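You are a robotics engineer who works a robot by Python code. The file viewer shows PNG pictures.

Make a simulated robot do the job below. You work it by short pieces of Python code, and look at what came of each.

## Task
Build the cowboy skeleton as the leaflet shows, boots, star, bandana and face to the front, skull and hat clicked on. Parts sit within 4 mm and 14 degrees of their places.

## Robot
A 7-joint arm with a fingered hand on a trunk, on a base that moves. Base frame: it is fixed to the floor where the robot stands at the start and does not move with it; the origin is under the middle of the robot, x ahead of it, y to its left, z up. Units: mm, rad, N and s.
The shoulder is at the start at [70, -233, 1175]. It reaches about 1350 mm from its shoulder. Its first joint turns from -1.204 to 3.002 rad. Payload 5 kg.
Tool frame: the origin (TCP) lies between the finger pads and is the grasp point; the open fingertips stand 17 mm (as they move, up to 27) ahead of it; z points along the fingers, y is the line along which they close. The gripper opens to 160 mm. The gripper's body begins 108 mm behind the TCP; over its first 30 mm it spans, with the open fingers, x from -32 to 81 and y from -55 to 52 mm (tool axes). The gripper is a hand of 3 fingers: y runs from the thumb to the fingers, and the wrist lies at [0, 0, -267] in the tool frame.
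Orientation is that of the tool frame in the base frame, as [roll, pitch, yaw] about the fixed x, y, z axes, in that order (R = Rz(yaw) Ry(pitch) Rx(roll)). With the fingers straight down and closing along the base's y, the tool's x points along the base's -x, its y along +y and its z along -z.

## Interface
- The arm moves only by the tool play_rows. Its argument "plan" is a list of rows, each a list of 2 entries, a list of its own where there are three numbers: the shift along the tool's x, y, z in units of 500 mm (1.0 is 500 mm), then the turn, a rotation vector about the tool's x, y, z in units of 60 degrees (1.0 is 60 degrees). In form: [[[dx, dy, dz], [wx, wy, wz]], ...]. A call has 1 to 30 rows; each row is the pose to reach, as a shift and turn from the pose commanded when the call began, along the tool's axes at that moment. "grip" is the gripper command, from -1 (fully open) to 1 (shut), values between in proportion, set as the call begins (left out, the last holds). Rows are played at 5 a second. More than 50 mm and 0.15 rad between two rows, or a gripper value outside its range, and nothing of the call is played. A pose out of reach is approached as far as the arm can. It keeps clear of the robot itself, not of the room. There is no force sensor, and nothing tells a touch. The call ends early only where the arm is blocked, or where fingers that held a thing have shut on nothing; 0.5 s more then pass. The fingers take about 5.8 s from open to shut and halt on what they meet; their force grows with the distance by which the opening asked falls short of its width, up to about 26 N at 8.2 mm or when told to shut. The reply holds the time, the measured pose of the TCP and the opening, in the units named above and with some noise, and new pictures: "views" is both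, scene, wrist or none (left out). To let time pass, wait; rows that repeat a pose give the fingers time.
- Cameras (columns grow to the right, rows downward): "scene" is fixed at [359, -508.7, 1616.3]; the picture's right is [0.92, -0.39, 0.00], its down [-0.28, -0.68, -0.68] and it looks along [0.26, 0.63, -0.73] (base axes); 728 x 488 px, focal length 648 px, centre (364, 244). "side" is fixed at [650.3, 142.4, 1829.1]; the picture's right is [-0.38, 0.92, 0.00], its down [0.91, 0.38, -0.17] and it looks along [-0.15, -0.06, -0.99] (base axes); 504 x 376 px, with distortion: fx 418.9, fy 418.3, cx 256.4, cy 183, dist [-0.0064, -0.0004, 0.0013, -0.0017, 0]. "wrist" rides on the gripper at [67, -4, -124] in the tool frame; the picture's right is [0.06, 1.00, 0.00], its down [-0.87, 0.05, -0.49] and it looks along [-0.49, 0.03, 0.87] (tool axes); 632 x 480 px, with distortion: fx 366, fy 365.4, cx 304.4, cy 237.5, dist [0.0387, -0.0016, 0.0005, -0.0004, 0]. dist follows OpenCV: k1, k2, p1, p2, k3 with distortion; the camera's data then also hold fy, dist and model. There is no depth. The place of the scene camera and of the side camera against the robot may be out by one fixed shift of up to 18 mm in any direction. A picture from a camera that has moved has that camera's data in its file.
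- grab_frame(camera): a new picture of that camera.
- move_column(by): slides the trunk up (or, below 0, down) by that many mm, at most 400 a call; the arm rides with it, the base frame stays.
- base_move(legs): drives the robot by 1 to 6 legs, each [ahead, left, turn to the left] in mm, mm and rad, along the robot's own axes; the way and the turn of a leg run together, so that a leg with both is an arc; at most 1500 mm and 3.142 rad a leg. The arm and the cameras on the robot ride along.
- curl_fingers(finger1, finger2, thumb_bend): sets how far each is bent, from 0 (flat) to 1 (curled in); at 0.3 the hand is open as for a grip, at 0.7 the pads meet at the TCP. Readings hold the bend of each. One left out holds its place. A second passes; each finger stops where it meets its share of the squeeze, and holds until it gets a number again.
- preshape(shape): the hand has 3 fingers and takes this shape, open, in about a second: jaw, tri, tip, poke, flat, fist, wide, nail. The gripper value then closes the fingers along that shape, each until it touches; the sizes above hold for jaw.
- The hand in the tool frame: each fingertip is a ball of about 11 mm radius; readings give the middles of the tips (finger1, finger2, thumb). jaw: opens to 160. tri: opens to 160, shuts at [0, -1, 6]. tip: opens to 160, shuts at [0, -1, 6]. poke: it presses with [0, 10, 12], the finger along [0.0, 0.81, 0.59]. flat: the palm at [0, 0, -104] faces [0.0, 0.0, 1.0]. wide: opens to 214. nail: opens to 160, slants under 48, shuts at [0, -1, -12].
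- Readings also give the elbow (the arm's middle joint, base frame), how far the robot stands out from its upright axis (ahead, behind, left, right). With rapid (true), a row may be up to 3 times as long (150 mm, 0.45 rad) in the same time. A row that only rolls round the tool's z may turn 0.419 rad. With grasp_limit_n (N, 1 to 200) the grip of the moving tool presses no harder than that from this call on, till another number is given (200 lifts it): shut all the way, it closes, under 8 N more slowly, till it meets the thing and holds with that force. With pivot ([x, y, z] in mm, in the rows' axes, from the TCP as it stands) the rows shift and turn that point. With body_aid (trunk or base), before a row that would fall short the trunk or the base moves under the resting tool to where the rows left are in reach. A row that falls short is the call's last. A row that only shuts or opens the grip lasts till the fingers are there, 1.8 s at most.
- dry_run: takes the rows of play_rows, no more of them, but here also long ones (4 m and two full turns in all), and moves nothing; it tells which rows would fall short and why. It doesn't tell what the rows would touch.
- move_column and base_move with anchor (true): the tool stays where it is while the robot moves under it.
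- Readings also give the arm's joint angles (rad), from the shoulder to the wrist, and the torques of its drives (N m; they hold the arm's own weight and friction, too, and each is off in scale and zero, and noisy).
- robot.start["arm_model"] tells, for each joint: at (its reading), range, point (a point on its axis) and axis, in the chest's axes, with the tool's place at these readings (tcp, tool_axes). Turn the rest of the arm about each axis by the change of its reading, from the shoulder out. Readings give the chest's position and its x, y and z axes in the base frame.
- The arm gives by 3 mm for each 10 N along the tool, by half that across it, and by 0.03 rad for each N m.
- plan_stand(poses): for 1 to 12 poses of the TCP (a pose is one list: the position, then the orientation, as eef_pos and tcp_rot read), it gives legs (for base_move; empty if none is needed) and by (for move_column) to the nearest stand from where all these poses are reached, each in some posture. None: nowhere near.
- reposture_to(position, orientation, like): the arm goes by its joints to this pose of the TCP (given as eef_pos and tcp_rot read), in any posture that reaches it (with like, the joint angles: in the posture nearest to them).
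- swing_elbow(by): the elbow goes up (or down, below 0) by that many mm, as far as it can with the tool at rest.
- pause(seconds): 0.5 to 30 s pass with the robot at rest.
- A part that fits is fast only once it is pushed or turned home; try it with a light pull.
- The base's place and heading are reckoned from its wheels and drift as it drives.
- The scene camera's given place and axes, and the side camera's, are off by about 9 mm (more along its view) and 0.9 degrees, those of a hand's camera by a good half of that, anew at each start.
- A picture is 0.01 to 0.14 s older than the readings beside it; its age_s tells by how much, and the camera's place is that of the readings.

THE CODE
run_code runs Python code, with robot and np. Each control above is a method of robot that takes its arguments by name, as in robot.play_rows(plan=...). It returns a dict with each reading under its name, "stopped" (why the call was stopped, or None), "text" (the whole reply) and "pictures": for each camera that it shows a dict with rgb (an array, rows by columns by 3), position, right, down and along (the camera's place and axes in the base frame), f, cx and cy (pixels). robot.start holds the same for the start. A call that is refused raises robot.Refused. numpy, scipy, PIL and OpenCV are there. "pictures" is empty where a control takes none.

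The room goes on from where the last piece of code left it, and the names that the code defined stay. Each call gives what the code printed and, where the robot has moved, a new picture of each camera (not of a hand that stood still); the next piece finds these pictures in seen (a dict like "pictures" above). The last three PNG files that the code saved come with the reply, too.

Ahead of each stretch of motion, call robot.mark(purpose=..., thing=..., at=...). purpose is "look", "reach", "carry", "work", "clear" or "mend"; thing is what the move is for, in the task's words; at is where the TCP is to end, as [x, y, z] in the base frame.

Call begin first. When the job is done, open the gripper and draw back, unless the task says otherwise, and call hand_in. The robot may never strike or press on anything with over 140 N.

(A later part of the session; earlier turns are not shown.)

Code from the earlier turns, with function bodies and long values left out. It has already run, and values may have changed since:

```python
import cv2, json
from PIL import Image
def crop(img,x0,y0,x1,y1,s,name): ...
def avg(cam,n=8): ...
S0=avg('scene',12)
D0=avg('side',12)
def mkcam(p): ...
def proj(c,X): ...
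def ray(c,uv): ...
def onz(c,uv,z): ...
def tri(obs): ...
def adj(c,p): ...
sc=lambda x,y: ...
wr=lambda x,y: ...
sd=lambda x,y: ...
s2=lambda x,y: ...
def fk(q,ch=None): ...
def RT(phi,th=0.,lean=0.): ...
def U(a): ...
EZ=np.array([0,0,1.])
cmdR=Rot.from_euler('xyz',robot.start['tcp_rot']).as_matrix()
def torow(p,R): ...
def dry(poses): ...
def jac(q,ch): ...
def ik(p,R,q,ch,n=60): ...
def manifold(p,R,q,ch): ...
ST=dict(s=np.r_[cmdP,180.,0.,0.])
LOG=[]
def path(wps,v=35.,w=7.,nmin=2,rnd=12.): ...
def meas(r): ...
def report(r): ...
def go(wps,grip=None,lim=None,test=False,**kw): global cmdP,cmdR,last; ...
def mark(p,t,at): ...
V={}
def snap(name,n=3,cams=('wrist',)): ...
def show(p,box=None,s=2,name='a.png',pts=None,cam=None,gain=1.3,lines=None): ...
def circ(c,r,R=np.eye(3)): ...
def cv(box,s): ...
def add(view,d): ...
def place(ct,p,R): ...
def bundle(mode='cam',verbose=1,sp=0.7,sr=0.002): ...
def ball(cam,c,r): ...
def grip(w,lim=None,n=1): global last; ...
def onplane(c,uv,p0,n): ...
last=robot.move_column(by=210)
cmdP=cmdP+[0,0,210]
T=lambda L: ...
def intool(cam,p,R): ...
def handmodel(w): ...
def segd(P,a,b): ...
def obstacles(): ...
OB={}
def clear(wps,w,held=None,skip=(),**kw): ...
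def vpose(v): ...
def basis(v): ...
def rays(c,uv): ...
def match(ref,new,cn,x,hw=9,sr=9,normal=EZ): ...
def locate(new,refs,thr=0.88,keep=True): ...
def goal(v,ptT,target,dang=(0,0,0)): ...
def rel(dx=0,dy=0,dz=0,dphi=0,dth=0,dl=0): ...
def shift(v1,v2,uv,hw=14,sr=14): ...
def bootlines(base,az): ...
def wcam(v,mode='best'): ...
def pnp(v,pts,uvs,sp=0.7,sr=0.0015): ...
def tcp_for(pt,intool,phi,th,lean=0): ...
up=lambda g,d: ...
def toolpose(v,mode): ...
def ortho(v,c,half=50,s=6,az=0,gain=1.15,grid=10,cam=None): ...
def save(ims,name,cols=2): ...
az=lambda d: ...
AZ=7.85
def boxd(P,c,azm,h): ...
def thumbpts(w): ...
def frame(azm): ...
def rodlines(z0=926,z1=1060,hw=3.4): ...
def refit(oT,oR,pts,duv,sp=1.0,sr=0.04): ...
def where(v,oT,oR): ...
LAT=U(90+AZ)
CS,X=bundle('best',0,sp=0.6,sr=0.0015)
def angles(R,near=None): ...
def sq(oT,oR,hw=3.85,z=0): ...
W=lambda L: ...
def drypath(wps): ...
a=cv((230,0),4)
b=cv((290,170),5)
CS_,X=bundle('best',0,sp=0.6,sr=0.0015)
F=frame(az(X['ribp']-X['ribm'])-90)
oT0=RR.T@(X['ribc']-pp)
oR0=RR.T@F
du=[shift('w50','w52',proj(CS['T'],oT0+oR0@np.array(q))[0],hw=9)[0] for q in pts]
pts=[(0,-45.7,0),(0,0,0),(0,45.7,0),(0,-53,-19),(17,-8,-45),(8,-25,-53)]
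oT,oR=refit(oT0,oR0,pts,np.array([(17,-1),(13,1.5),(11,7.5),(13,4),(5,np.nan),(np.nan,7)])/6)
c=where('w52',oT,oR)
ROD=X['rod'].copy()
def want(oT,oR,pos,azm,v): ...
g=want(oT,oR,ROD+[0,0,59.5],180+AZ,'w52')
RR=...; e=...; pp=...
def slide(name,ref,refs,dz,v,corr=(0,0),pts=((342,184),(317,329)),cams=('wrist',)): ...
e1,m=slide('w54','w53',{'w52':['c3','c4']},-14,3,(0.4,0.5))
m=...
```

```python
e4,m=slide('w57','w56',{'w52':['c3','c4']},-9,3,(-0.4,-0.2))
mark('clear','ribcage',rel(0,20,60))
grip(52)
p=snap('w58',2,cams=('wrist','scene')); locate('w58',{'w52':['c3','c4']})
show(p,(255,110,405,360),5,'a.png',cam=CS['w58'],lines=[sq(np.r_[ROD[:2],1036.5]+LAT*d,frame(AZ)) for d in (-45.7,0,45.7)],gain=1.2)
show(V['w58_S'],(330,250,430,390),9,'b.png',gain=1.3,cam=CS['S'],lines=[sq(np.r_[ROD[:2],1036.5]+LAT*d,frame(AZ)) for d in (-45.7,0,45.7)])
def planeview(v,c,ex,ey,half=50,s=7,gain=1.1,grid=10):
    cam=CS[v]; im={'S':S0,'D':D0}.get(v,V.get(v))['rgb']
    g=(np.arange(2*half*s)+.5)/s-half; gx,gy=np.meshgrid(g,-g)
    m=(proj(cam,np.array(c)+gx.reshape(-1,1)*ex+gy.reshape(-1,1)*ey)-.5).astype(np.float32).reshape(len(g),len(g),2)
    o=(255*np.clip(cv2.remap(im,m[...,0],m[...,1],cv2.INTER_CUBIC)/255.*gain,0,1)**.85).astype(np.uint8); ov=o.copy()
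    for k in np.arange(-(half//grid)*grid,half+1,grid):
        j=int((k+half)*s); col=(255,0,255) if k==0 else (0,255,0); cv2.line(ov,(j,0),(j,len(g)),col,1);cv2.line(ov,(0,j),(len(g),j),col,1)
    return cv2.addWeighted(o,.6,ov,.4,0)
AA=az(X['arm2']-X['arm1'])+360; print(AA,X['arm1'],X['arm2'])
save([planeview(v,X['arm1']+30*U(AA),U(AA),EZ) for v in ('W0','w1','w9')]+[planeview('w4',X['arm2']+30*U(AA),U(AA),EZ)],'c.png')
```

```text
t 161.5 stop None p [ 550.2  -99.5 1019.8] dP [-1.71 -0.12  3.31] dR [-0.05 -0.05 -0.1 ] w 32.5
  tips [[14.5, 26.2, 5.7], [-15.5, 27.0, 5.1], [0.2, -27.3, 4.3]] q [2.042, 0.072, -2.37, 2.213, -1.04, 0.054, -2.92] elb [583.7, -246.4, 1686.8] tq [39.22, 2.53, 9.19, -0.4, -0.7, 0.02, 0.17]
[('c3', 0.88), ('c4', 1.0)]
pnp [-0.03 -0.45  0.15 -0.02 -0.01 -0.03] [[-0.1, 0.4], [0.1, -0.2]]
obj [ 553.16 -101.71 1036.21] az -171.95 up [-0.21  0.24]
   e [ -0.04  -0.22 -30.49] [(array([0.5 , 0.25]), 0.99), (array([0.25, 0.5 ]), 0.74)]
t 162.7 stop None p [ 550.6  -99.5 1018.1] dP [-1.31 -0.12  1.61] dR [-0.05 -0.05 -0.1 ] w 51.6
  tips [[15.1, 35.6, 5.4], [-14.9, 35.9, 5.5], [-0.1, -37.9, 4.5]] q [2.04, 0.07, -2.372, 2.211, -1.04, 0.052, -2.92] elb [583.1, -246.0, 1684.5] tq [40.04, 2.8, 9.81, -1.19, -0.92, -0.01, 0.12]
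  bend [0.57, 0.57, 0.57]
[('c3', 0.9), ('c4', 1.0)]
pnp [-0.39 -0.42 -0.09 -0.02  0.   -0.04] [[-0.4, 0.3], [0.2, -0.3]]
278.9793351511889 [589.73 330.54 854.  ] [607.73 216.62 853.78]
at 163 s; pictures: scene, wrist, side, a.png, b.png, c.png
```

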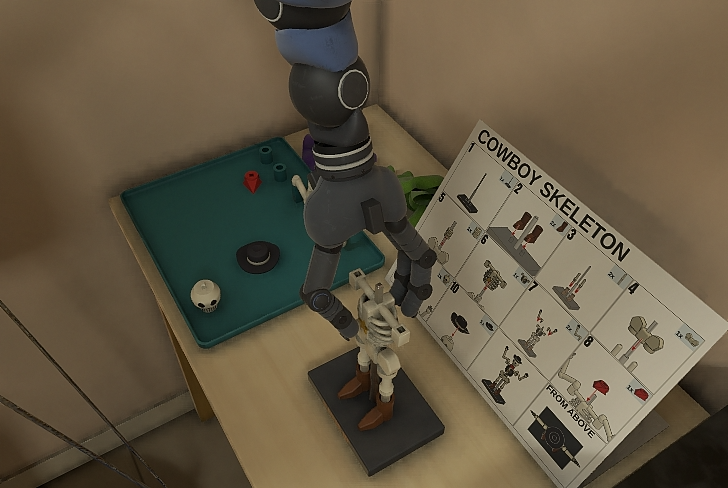

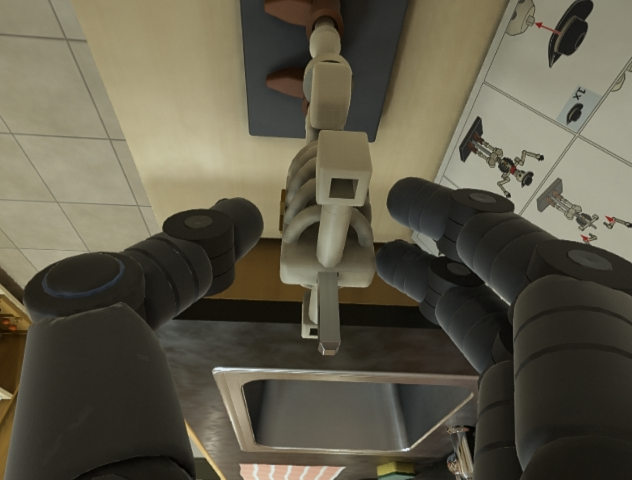

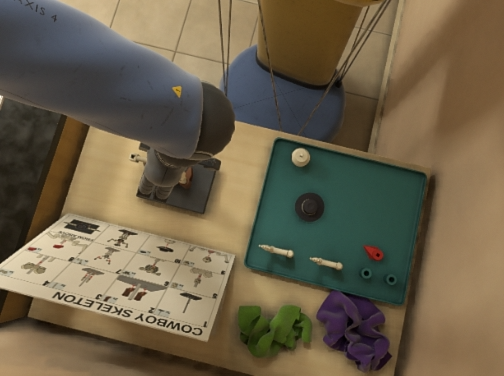

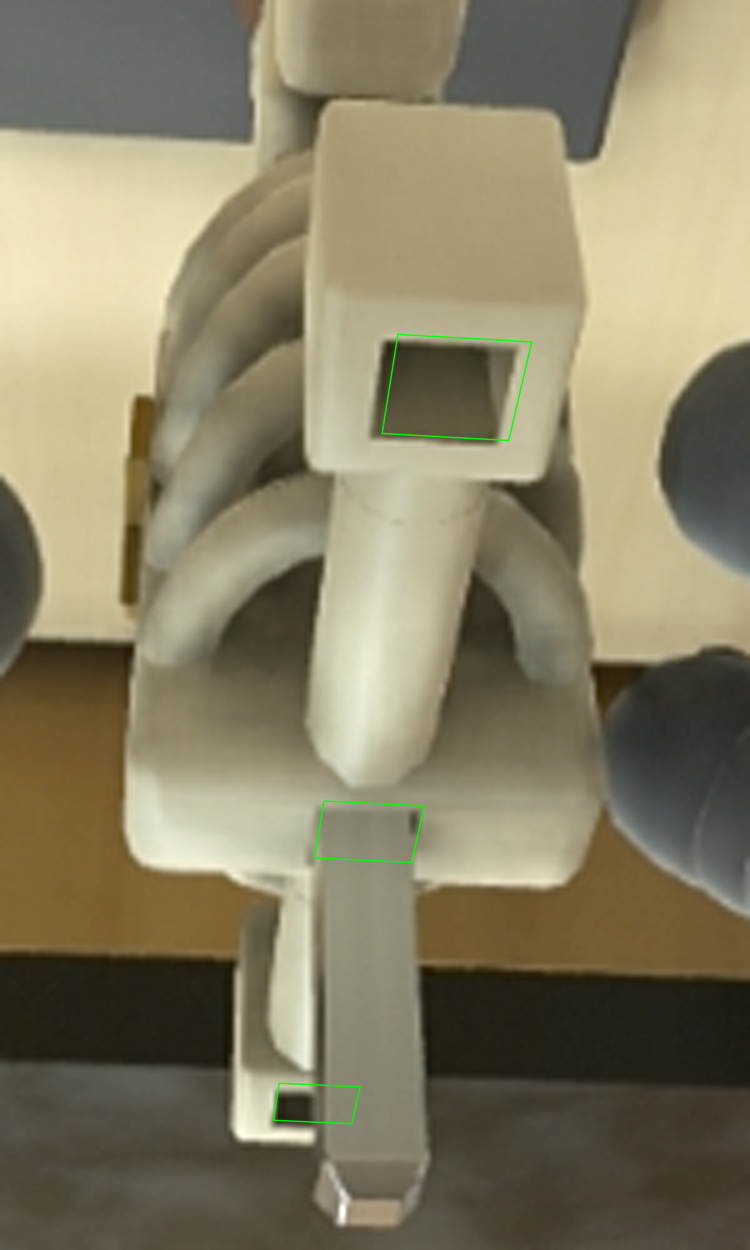

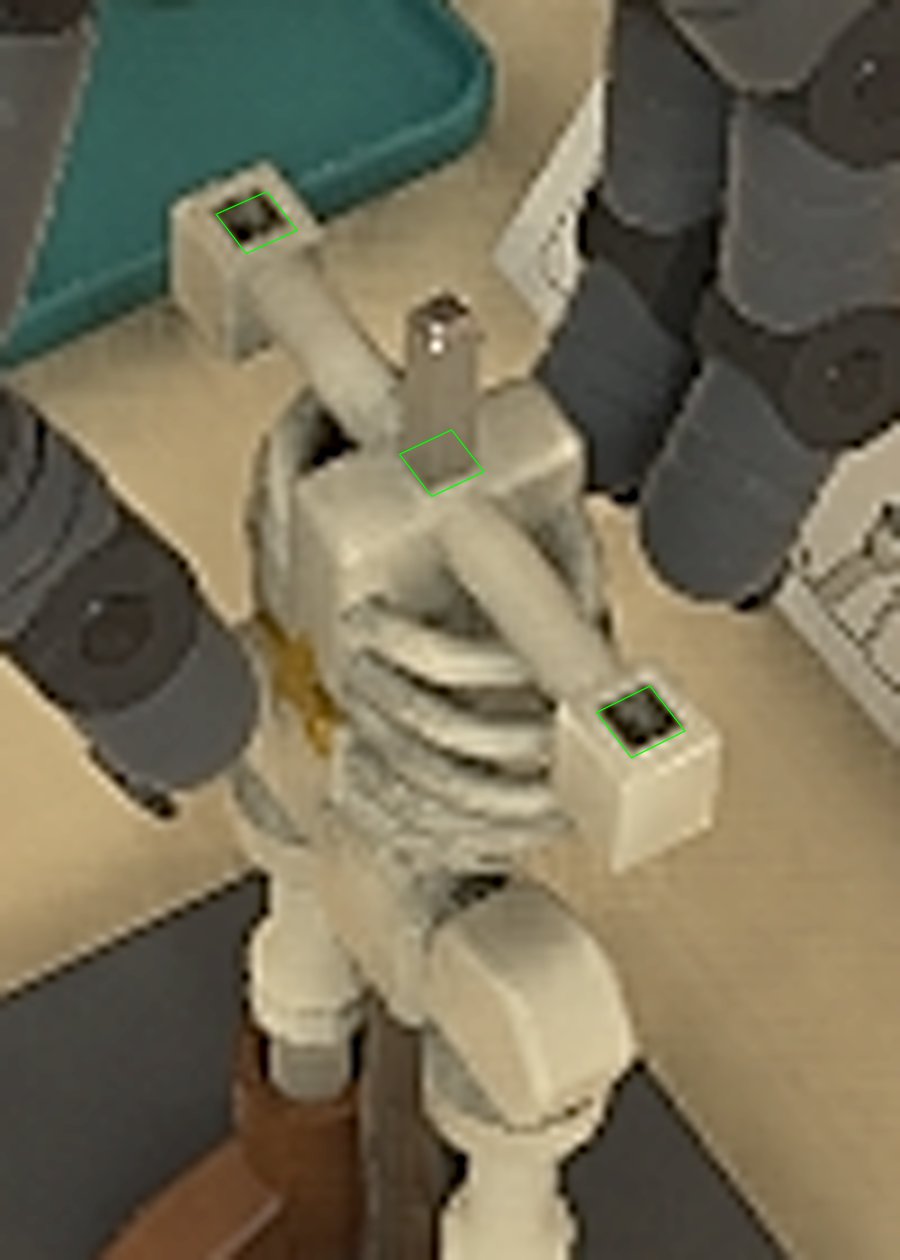

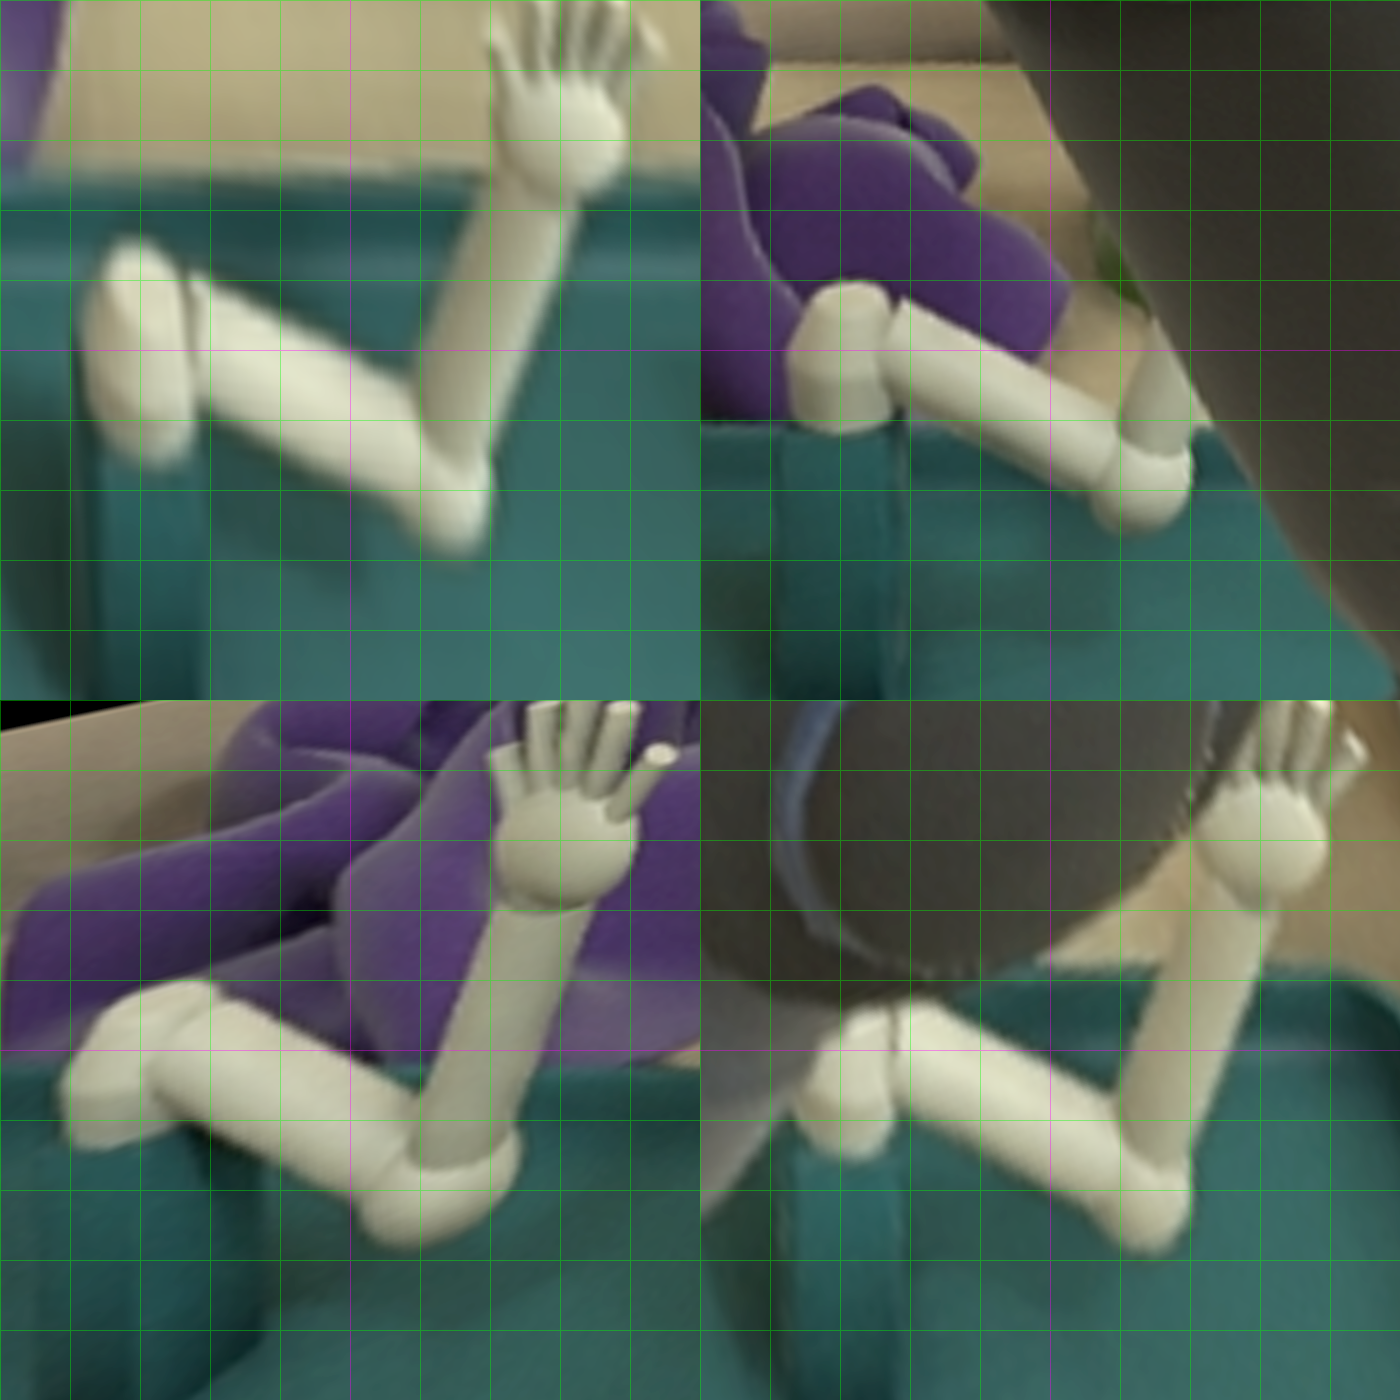

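```python
snap('w59',3,cams=('wrist','scene','side'))
show(V['w59_S'],None,2,'a.png')
show(V['w59_D'],None,2,'b.png')
show(V['w59'],None,2,'c.png')
```

```text
at 163 s; pictures: a.png, b.png, c.png
```

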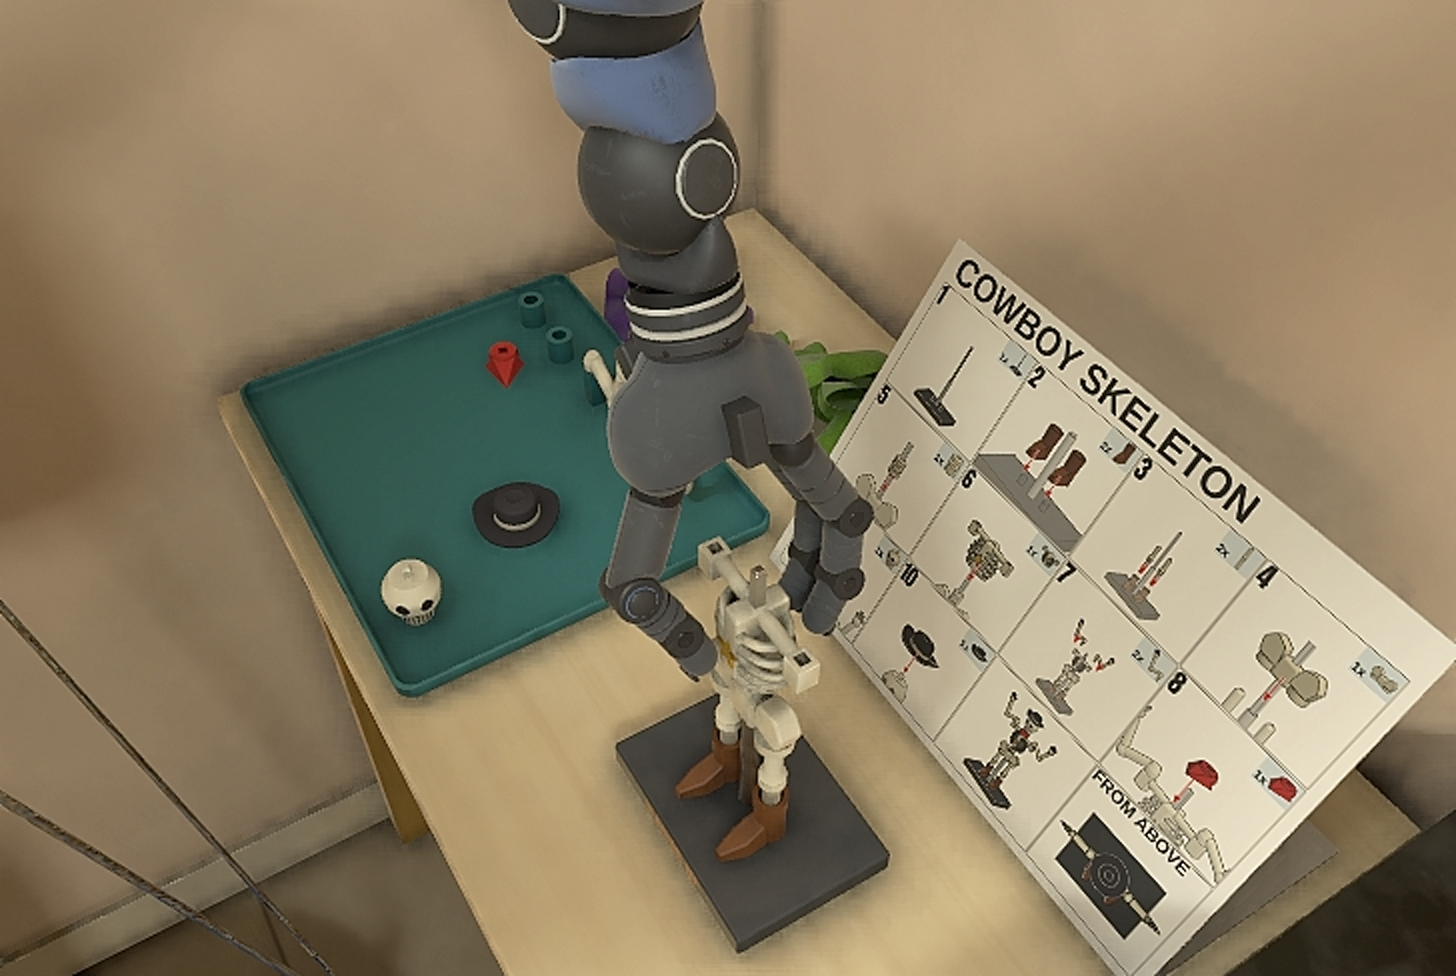

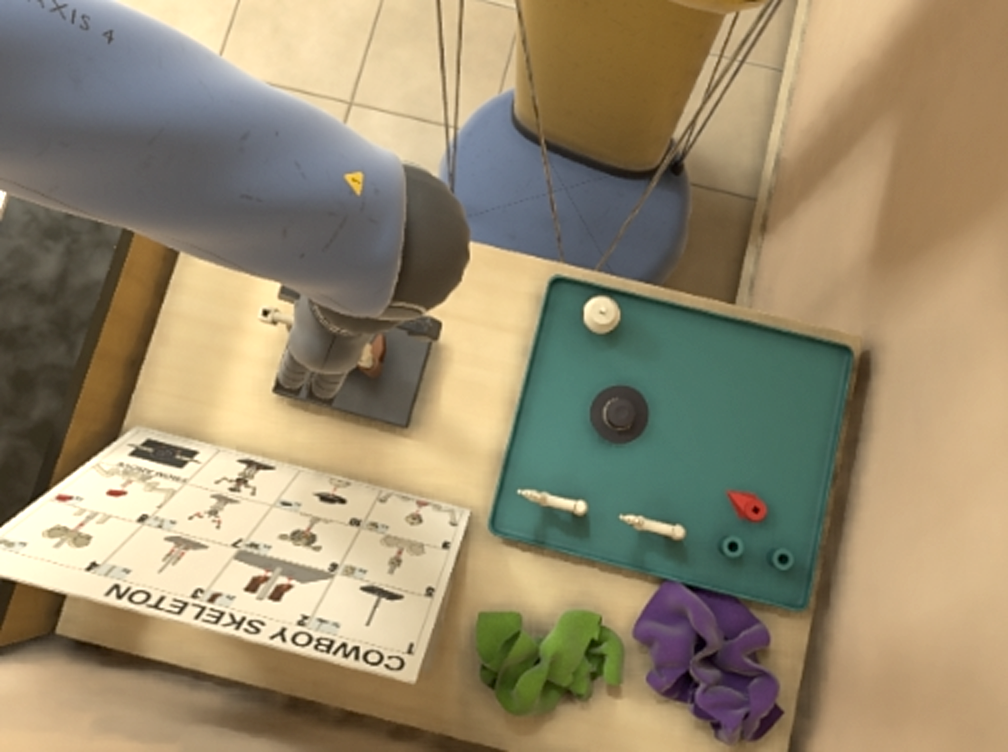

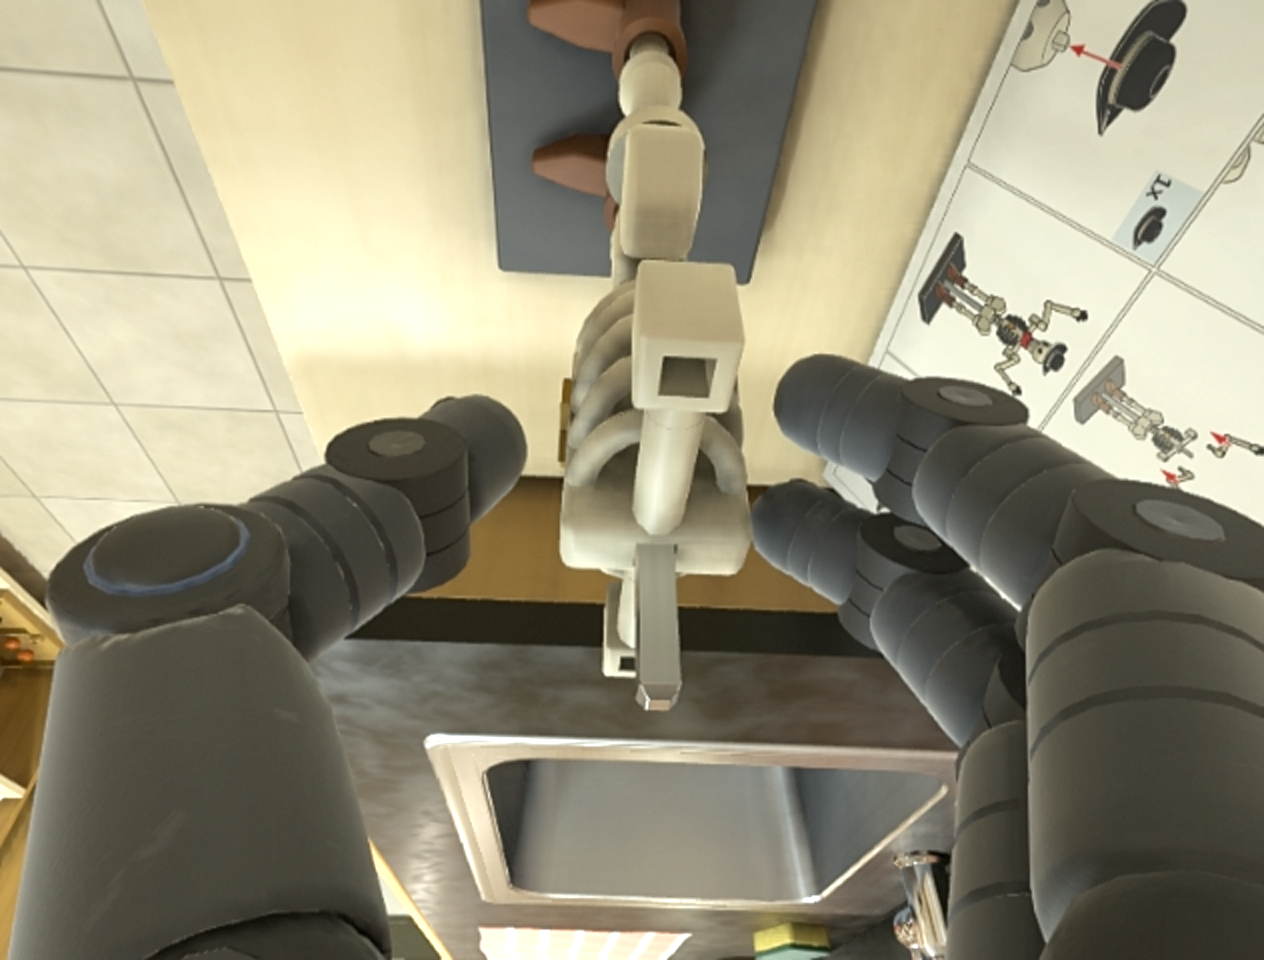

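```python
ims=[]
for v in CS:
    if v in('T',): continue
    im={'S':S0,'D':D0}.get(v,V.get(v))
    if im is None: continue
    for n in ['arm1','arm2']:
        c=X[n]+U(AA)*30
        if (c-CS[v]['C'])@CS[v]['R'][:,2]<30: continue
        uv=proj(CS[v],c)[0]; H_,W_=im['rgb'].shape[:2]
        if 0<uv[0]<W_ and 0<uv[1]<H_:
            d=c-CS[v]['C']; print(v,n,uv.round(),np.linalg.norm(d).round(),(d@U(AA+90)/np.linalg.norm(d)).round(2))
show(S0,(270,150,400,270),8,'a.png')
```

```text
S arm1 [304. 189.] 1136.0 0.32
S arm2 [337. 230.] 1062.0 0.34
D arm1 [327. 263.] 987.0 -0.02
D arm2 [277. 250.] 975.0 -0.02
W0 arm1 [250. 308.] 562.0 0.63
W0 arm2 [174. 313.] 597.0 0.59
w1 arm1 [200. 393.] 357.0 0.91
w1 arm2 [ 53. 364.] 363.0 0.89
w10 arm1 [295. 437.] 317.0 0.64
w10 arm2 [167. 380.] 251.0 0.81
w15 arm1 [186.  26.] 216.0 0.29
w16 arm1 [155.  40.] 176.0 0.35
w18 arm1 [211.  14.] 270.0 0.23
w2 arm1 [203. 455.] 354.0 0.94
w2 arm2 [ 43. 431.] 357.0 0.94
w29 arm1 [ 80. 442.] 545.0 0.11
w29 arm2 [ 90. 390.] 441.0 0.14
w33 arm1 [237. 263.] 631.0 0.19
w33 arm2 [230. 216.] 542.0 0.22
w34 arm1 [248. 268.] 622.0 0.16
w34 arm2 [242. 223.] 531.0 0.19
w35 arm1 [246. 276.] 614.0 0.16
w35 arm2 [241. 231.] 522.0 0.19
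w36 arm1 [242. 294.] 597.0 0.16
w36 arm2 [236. 250.] 502.0 0.19
w37 arm1 [231. 342.] 562.0 0.17
w37 arm2 [222. 303.] 460.0 0.21
w38 arm1 [229. 352.] 557.0 0.18
w38 arm2 [219. 313.] 453.0 0.22
w4 arm1 [244. 266.] 462.0 0.72
w4 arm2 [148. 238.] 464.0 0.72
w40 arm1 [137. 384.] 256.0 0.8
w5 arm1 [122. 431.] 549.0 0.11
w5 arm2 [123. 388.] 442.0 0.14
w6 arm1 [107. 464.] 535.0 0.12
w6 arm2 [105. 424.] 426.0 0.15
w8 arm2 [ 97. 443.] 421.0 0.15
w9 arm1 [294. 398.] 327.0 0.62
w9 arm2 [177. 337.] 264.0 0.77
w41 arm1 [126. 466.] 239.0 0.88
w42 arm1 [126. 466.] 239.0 0.88
w43 arm1 [207. 367.] 599.0 0.14
w43 arm2 [209. 307.] 518.0 0.16
w44 arm1 [205. 374.] 602.0 0.14
w44 arm2 [206. 315.] 518.0 0.16
w45 arm1 [202. 382.] 594.0 0.14
w45 arm2 [203. 323.] 509.0 0.17
w46 arm1 [196. 400.] 577.0 0.15
w46 arm2 [198. 339.] 489.0 0.17
w47 arm1 [179. 454.] 539.0 0.16
w47 arm2 [179. 389.] 443.0 0.19
w48 arm1 [180. 454.] 538.0 0.16
w48 arm2 [180. 389.] 442.0 0.19
at 163 s; pictures: a.png
```

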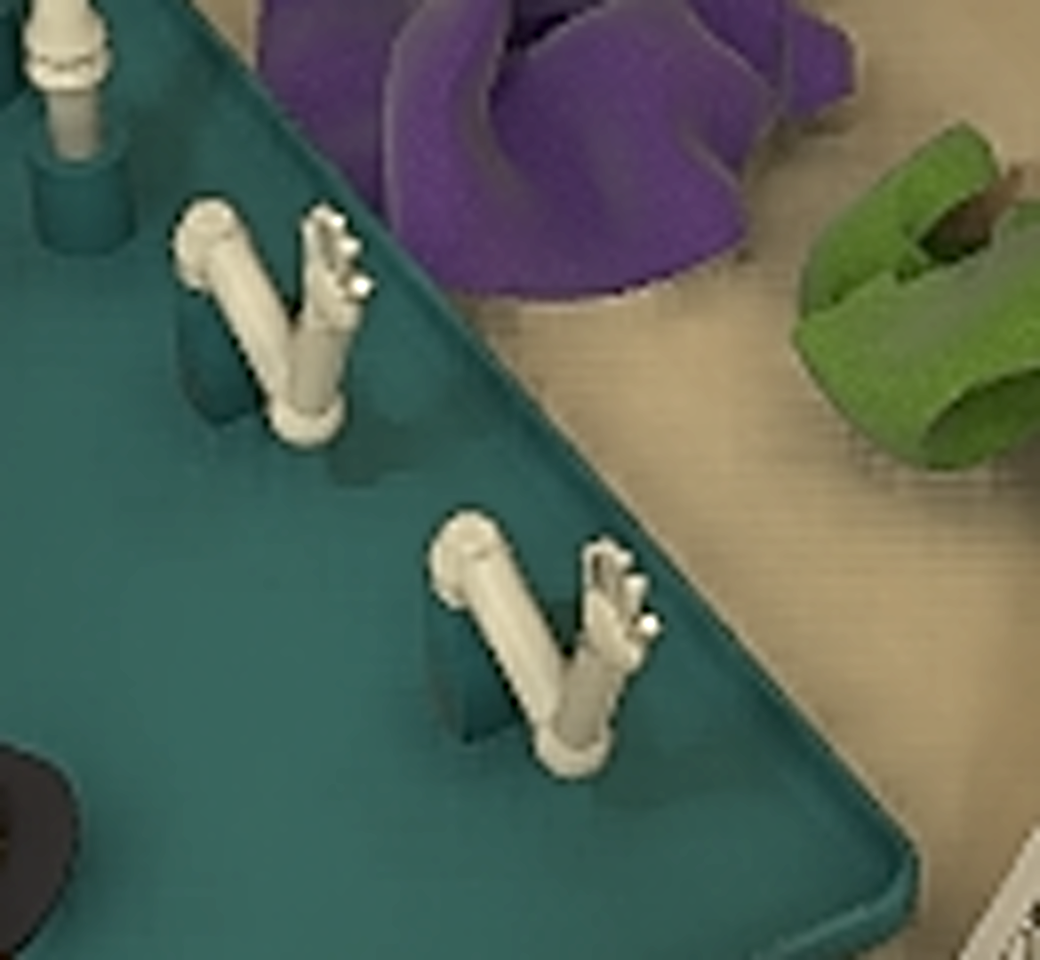

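```python
ims=[]
for v,n in [('w10','arm2'),('w9','arm2'),('w40','arm1'),('w1','arm1')]:
    ims.append(planeview(v,X[n]+U(AA)*30,U(AA),EZ,half=60,s=5))
save(ims,'a.png')
print(CS['T'])
```

```text
{'C': array([  74.64,  -11.71, -133.42]), 'R': array([[ 0.07, -0.87, -0.49],
       [ 1.  ,  0.06,  0.02],
       [ 0.01, -0.49,  0.87]]), 'fx': 366.0, 'fy': 365.4, 'cx': 304.4, 'cy': 237.5, 'd': array([ 0.04, -0.  ,  0.  , -0.  ,  0.  ])}
at 163 s; pictures: a.png
```

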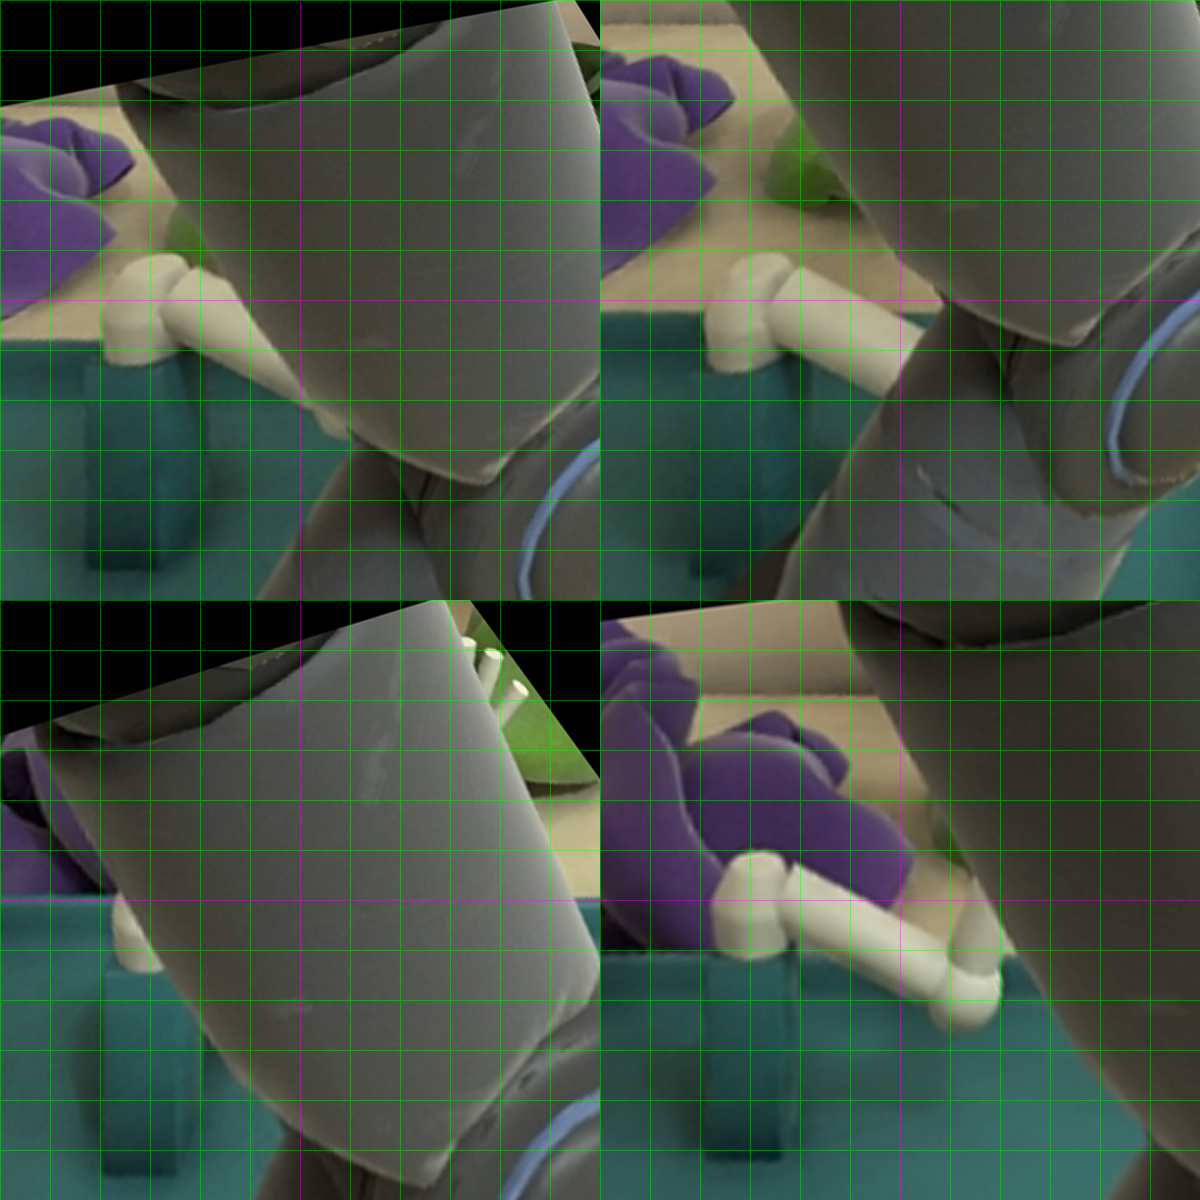

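```python
am=robot.start['arm_model']; print(am)
print(last['joint angles'], {k:v for k,v in last.items() if 'chest' in k})
SR=np.r_[ROD[:2]-45.7*LAT[:2],1036.5]; SL=np.r_[ROD[:2]+45.7*LAT[:2],1036.5]
def gp(knob,a): return np.array(knob)+U(a)*22+EZ*(-6.5)
for th in (-25,-18):
  for ln in (-25,-12,0,12,25):
    g=tcp_for(gp(X['arm2'],AA),[0,0.5,5.8],459,th,ln); pl=tcp_for(gp(SR+EZ*8,277.85),[0,0.5,5.8],457.85,th,ln)
    print(th,ln,end=' '); drypath([rel(0,10,80),np.r_[570,100,1080,g[3:]],up(g,80),g,up(g,80),np.r_[560,50,1130,g[3:]],up(pl,90),pl])
```

```text
{'at': [2.23105, -0.31381, -1.27828, 1.80676, -1.46049, 0.61488, 2.2499], 'range': [[-1.15192, 2.96706], [-0.40143, 2.56563], [-2.56563, 2.56563], [0.03491, 2.51327], [-1.46608, 1.46608], [-2.00713, 2.00713], [-3.00197, 3.00197]], 'point': [[66.3, -145.6, 0.7], [66.3, -233.5, 0.7], [192.6, -181.5, 99.4], [471.8, -25.9, 331.3], [252.0, 338.4, 313.9], [294.7, 372.6, 237.1], [294.9, 372.6, 182.1]], 'axis': [[0.0, -1.0, -0.0003], [0.6157, 0.0002, -0.788], [0.7495, 0.3085, 0.5857], [-0.5194, -0.2746, 0.8092], [0.6327, 0.5129, 0.5801], [-0.6281, 0.7782, -0.003], [0.0051, 0.0002, -1.0]], 'slides': [False, False, False, False, False, False, False], 'tcp': [296.0, 372.6, -29.6], 'tool_axes': [[-1.0, 0.0, -0.0051], [0.0, 1.0, 0.0002], [0.0051, 0.0002, -1.0]]}
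[2.04, 0.07, -2.372, 2.211, -1.04, 0.052, -2.92] {'chest position': [7.2, -2.3, 1454.5], 'chest axes': [[1.0, 0.0, -0.0044], [0.0, 1.0, 0.0019], [0.0044, -0.0019, 1.0]]}
-25 -25 30 would fall short: row 23, 24, 25, 26, 27, 28, 29, 30 (row 23: joint 3, 7 at its end (1 is at the shoulder); short by 45.0 mm and 0.017 rad; another posture of the arm reaches the last pose; with body_aid the robot looks for a place from which the rows are in reach)
-25 -12 30 would fall short: row 14, 15, 22, 23, 24, 25, 26, 27, 28, 29, 30 (row 14: joint 3, 7 at its end (1 is at the shoulder); short by 44.0 mm and 0.017 rad; another posture of the arm reaches the last pose; with body_aid the robot looks for a place from which the rows are in reach)
-25 0 30 would fall short: row 12, 13, 14, 15, 16, 17, 18, 19, 20, 21, 22, 23, 24, 25, 26, 27, 28, 29, 30 (row 12: joint 3, 7 at its end (1 is at the shoulder); short by 44.0 mm and 0.017 rad; another posture of the arm reaches the last pose; with body_aid the robot looks for a place from which the rows are in reach)
-25 12 30 would fall short: row 8, 9, 10, 11, 12, 13, 14, 15, 16, 17, 18, 19, 20, 21, 22, 23, 24, 25, 26, 27, 28, 29, 30 (row 8: joint 3, 7 at its end (1 is at the shoulder); short by 9.0 mm and 0.052 rad; another posture of the arm reaches the last pose; with body_aid the robot looks for a place from which the rows are in reach)
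-25 25 30 would fall short: row 8, 9, 10, 11, 12, 13, 14, 15, 16, 17, 18, 19, 20, 21, 22, 23, 24, 25, 26, 27, 28, 29, 30 (row 8: joint 3, 7 at its end (1 is at the shoulder); short by 28.0 mm and 0.14 rad; another posture of the arm reaches the last pose; with body_aid the robot looks for a place from which the rows are in reach)
-18 -25 30 would fall short: row 24, 25, 26, 27, 28, 29, 30 (row 24: joint 4, 7 at its end (1 is at the shoulder); short by 42.0 mm and 0.0 rad; another posture of the arm reaches the last pose; with body_aid the robot looks for a place from which the rows are in reach)
-18 -12 30 would fall short: row 23, 24, 25, 26, 27, 28, 29, 30 (row 23: joint 3, 7 at its end (1 is at the shoulder); short by 31.0 mm and 0.0 rad; another posture of the arm reaches the last pose; with body_aid the robot looks for a place from which the rows are in reach)
-18 0 29 would fall short: row 22, 23, 24, 25, 26, 27, 28, 29 (row 22: joint 3, 7 at its end (1 is at the shoulder); short by 46.0 mm and 0.0 rad; another posture of the arm reaches the last pose; with body_aid the robot looks for a place from which the rows are in reach)
-18 12 30 would fall short: row 13, 14, 22, 23, 24, 25, 26, 27, 28, 29, 30 (row 13: joint 3, 7 at its end (1 is at the shoulder); short by 12.0 mm and 0.017 rad; another posture of the arm reaches the last pose; with body_aid the robot looks for a place from which the rows are in reach)
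-18 25 30 would fall short: row 12, 13, 14, 15, 16, 17, 18, 19, 20, 21, 22, 23, 24, 25, 26, 27, 28, 29, 30 (row 12: joint 3, 7 at its end (1 is at the shoulder); short by 12.0 mm and 0.017 rad; another posture of the arm reaches the last pose; with body_aid the robot looks for a place from which the rows are in reach)
at 163 s; pictures: scene, wrist, side
```

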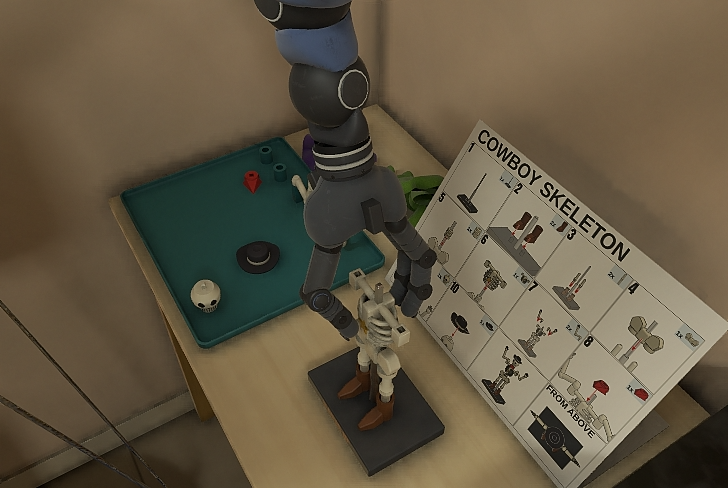

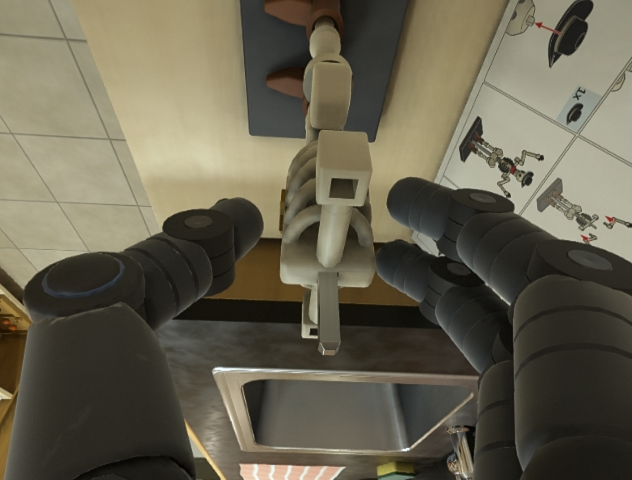

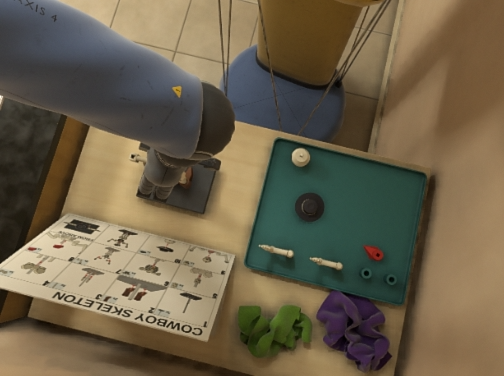

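```python
OB['ribs']=(np.r_[ROD[:2]-10*LAT[:2],1008],np.r_[ROD[:2]+10*LAT[:2],1008],19)
OB['collar']=(SR-EZ*6,SL-EZ*6,6); OB['shL']=(SL-EZ*12,SL-EZ*8,9); OB['shR']=(SR-EZ*12,SR-EZ*8,9)
for th,ln in ((-29,-20),(-29,-25),(-29,-12),(-26,-20)):
    g=tcp_for(gp(X['arm1'],AA),[0,0.5,5.8],459,th,ln); pl=tcp_for(gp(SL+EZ*8,97.85),[0,0.5,5.8],277.85,th,ln)
    print(th,ln,g.round(),pl.round(),end=' '); drypath([rel(-1,10,70),np.r_[560,130,1075,458,0,ln*.7],up(g,90),g,up(g,80),np.r_[545,20,1120,pl[3:]],up(pl,50),pl])
clear([rel(-1,10,70),np.r_[560,130,1075,458,0,ln*.7],up(g,90)],52,v=30,rnd=12)
```

```text
-29 -20 [591. 306. 851. 459. -29. -20.] [ 546.  -31. 1041.  278.  -29.  -20.] 30 would fall short: row 27, 28, 29, 30 (row 27: the arm would meet the robot's body; short by 14.0 mm and 2.862 rad; another posture of the arm reaches the last pose; with body_aid the robot looks for a place from which the rows are in reach)
-29 -25 [590. 306. 850. 459. -29. -25.] [ 546.  -31. 1041.  278.  -29.  -25.] 30 would fall short: row 18, 19, 20, 21, 22, 23, 24, 25, 26, 27, 28, 29, 30 (row 18: the arm would meet the robot's body; short by 13.0 mm and 0.122 rad; another posture of the arm reaches the last pose; with body_aid the robot looks for a place from which the rows are in reach)
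-29 -12 [592. 306. 851. 459. -29. -12.] [ 545.  -31. 1041.  278.  -29.  -12.] 30 would fall short: row 28, 29, 30 (row 28: the arm would meet the robot's body; short by 17.0 mm and 2.897 rad; another posture of the arm reaches the last pose; with body_aid the robot looks for a place from which the rows are in reach)
-26 -20 [591. 306. 851. 459. -26. -20.] [ 546.  -31. 1041.  278.  -26.  -20.] 30 would fall short: row 28, 29, 30 (row 28: the arm would meet the robot's body; short by 17.0 mm and 2.88 rad; another posture of the arm reaches the last pose; with body_aid the robot looks for a place from which the rows are in reach)
{'rod': (np.float64(21.2), 0.12, [-15.0, 37.0, 6.0]), 'spine': (np.float64(31.1), 0.0, [15.0, 37.0, 6.0]), 'ribs': (np.float64(6.4), 0.0, [15.0, 37.0, 6.0]), 'collar': (np.float64(19.2), 0.05, [-15.0, 37.0, 6.0]), 'shL': (np.float64(25.6), 0.07, [15.0, 37.0, 6.0]), 'shR': (np.float64(28.8), 0.0, [-15.0, 37.0, 6.0])}
at 163 s; pictures: scene, wrist, side
```

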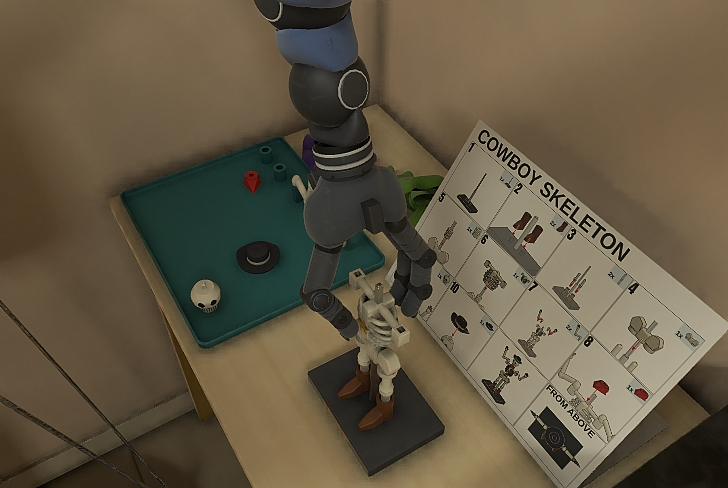

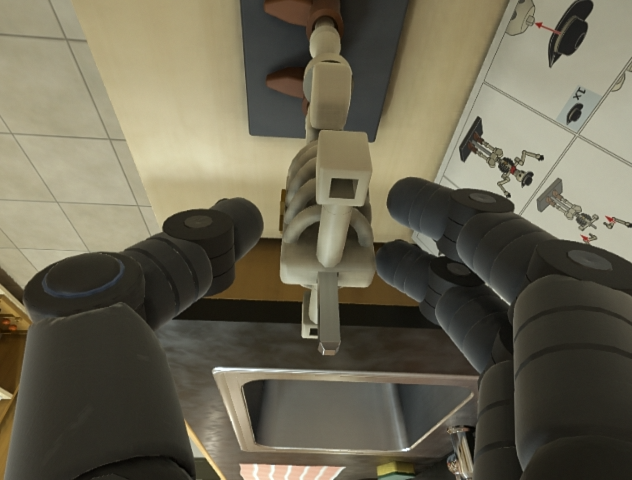

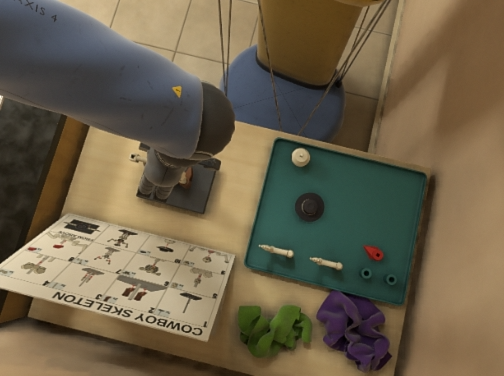

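```python
def rows(Q):
    out=[];prev=np.zeros(3)
    for q in Q:
        d,w=torow(q[:3],RT(*q[3:])); w=np.array(w); n=np.linalg.norm(w)
        if n>1e-6:
            w2=w-6*w/n
            if np.linalg.norm(w2-prev)<np.linalg.norm(w-prev): w=w2
        prev=w; out.append([list(map(float,d)),w.tolist()])
    return out
def drypath(wps):
    Q=path(wps,v=45,w=8); idx=np.unique(np.linspace(0,len(Q)-1,min(len(Q),30)).round().astype(int))
    r=robot.dry_run(plan=rows(Q[idx])); print(len(idx),r['text'].split('\n')[0]); return 'every row' in r['text']
for th,ln in ((-29,-20),(-29,-16),(-29,-12),(-29,0)):
    g=tcp_for(gp(X['arm1'],AA),[0,0.5,5.8],459,th,ln); pl=tcp_for(gp(SL+EZ*8,97.85),[0,0.5,5.8],277.85,th,ln)
    print(th,ln,end=' '); drypath([rel(-1,10,70),np.r_[560,130,1075,458,0,ln*.7],up(g,90),g,up(g,80),np.r_[545,20,1120,pl[3:]],up(pl,50),pl])
```

```text
-29 -20 30 every row is in reach
-29 -16 30 every row is in reach
-29 -12 30 every row is in reach
-29 0 30 every row is in reach
at 163 s; pictures: scene, wrist, side
```

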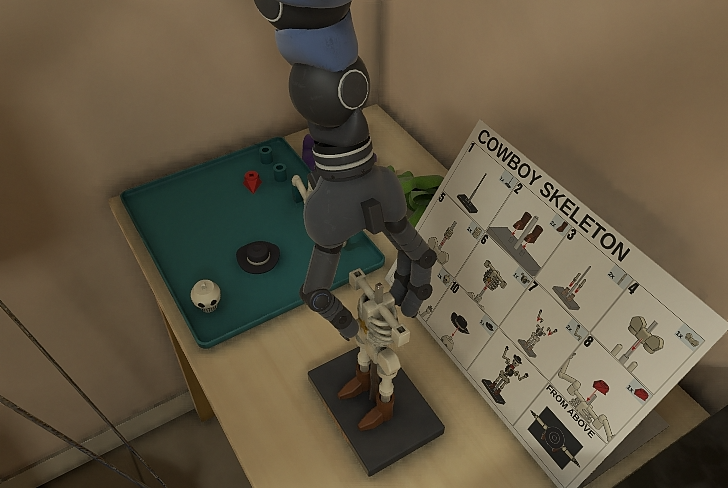

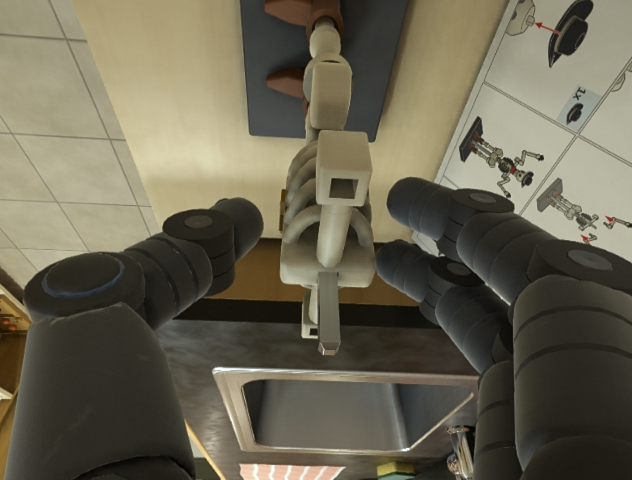

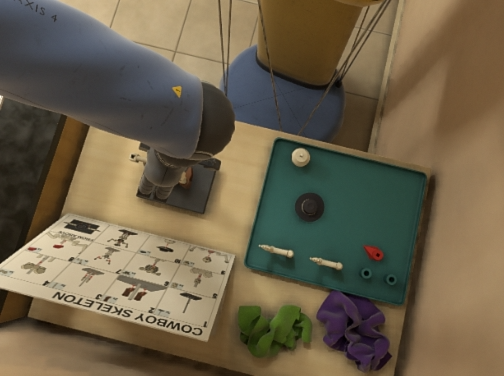

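```python
def go(wps,grip=None,lim=None,test=False,**kw):
    global cmdP,cmdR,last
    Q=path(wps,**kw)
    for i in range(0,len(Q),30):
        part=Q[i:i+30]; a=dict(plan=rows(part))
        if grip is not None and i==0:a['grip']=float(np.clip(1-grip/80,-1,1))
        if lim is not None:a['grasp_limit_n']=lim
        r=robot.play_rows(**a)
        cmdP=part[-1][:3].copy();cmdR=RT(*part[-1][3:]);ST['s']=part[-1].copy();last=r;LOG.append((ST['s'].copy(),r))
        if r['stopped'] or 'short' in r['text']: print(r['text']);break
    report(r); return r
def armob(n,k,a):
    k=np.array(k);P=lambda o,z:k+U(a)*o+EZ*z
    OB[n+'k']=(P(0,0),P(0,-25),8.5);OB[n+'u']=(P(7,2),P(43,-19),6);OB[n+'f']=(P(43,-19),P(61,30),5.5);OB[n+'h']=(P(57,33),P(60,51),3);OB[n+'h2']=(P(66,28),P(75,43),3)
armob('a1',X['arm1'],AA);armob('a2',X['arm2'],AA)
g=tcp_for(gp(X['arm1'],AA),[0,0.5,5.8],459,-29,-16)
hov=g+[-13,-4,45,0,0,0]
t=rel(-1.5,14,62); mark('clear','ribcage',t); go([rel(0,3,25),t],v=20,rnd=6)
snap('w60',3,cams=('wrist','scene')); locate('w60',{'w52':['c3','c4']})
wp=[np.r_[556,110,1060,458,-2,-11],np.r_[572,285,975,459,-29,-16],hov]
drypath(wp); clear(wp+[g],42,v=38,rnd=25)
show(V['w60'],(230,60,430,300),4,'a.png',cam=CS['w60'],lines=[sq(SL,frame(AZ)),sq(SR,frame(AZ)),sq(ROD,frame(AZ),2)],gain=1.05)
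```

```text
t 164.2 stop None p [ 548.6  -85.3 1080.9] dP [-1.81  0.08  2.41] dR [-0.05 -0.05 -0.1 ] w 51.4
  tips [[15.1, 35.6, 5.4], [-14.9, 35.9, 5.5], [-0.1, -37.9, 4.5]] q [2.14, 0.082, -2.302, 2.241, -1.061, 0.157, -2.913] elb [556.4, -252.5, 1738.3] tq [37.64, 3.86, 10.21, -2.05, -1.0, 0.1, 0.19]
[('c3', 0.99), ('c4', 1.0)]
pnp [0. 0. 0. 0. 0. 0.] [[0.0, 0.0], [0.0, 0.0]]
13 every row is in reach
{'rod': (np.float64(18.4), 0.0, [-15.0, 32.0, 6.0]), 'collar': (np.float64(29.2), 0.12, [0.0, -33.0, 5.0]), 'shL': (np.float64(27.8), 0.12, [0.0, -33.0, 5.0]), 'a1k': (np.float64(13.8), 0.99, [15.0, 32.0, 6.0]), 'a1u': (np.float64(13.7), 0.96, [15.0, 32.0, 6.0]), 'a1f': (np.float64(10.6), 0.84, [-15.0, 32.0, 6.0]), 'a1h': (np.float64(7.7), 0.79, [-15.0, 32.0, 6.0]), 'a1h2': (np.float64(14.9), 0.99, [-15.0, 51.0, -72.0])}
at 164 s; pictures: scene, wrist, side, a.png
```

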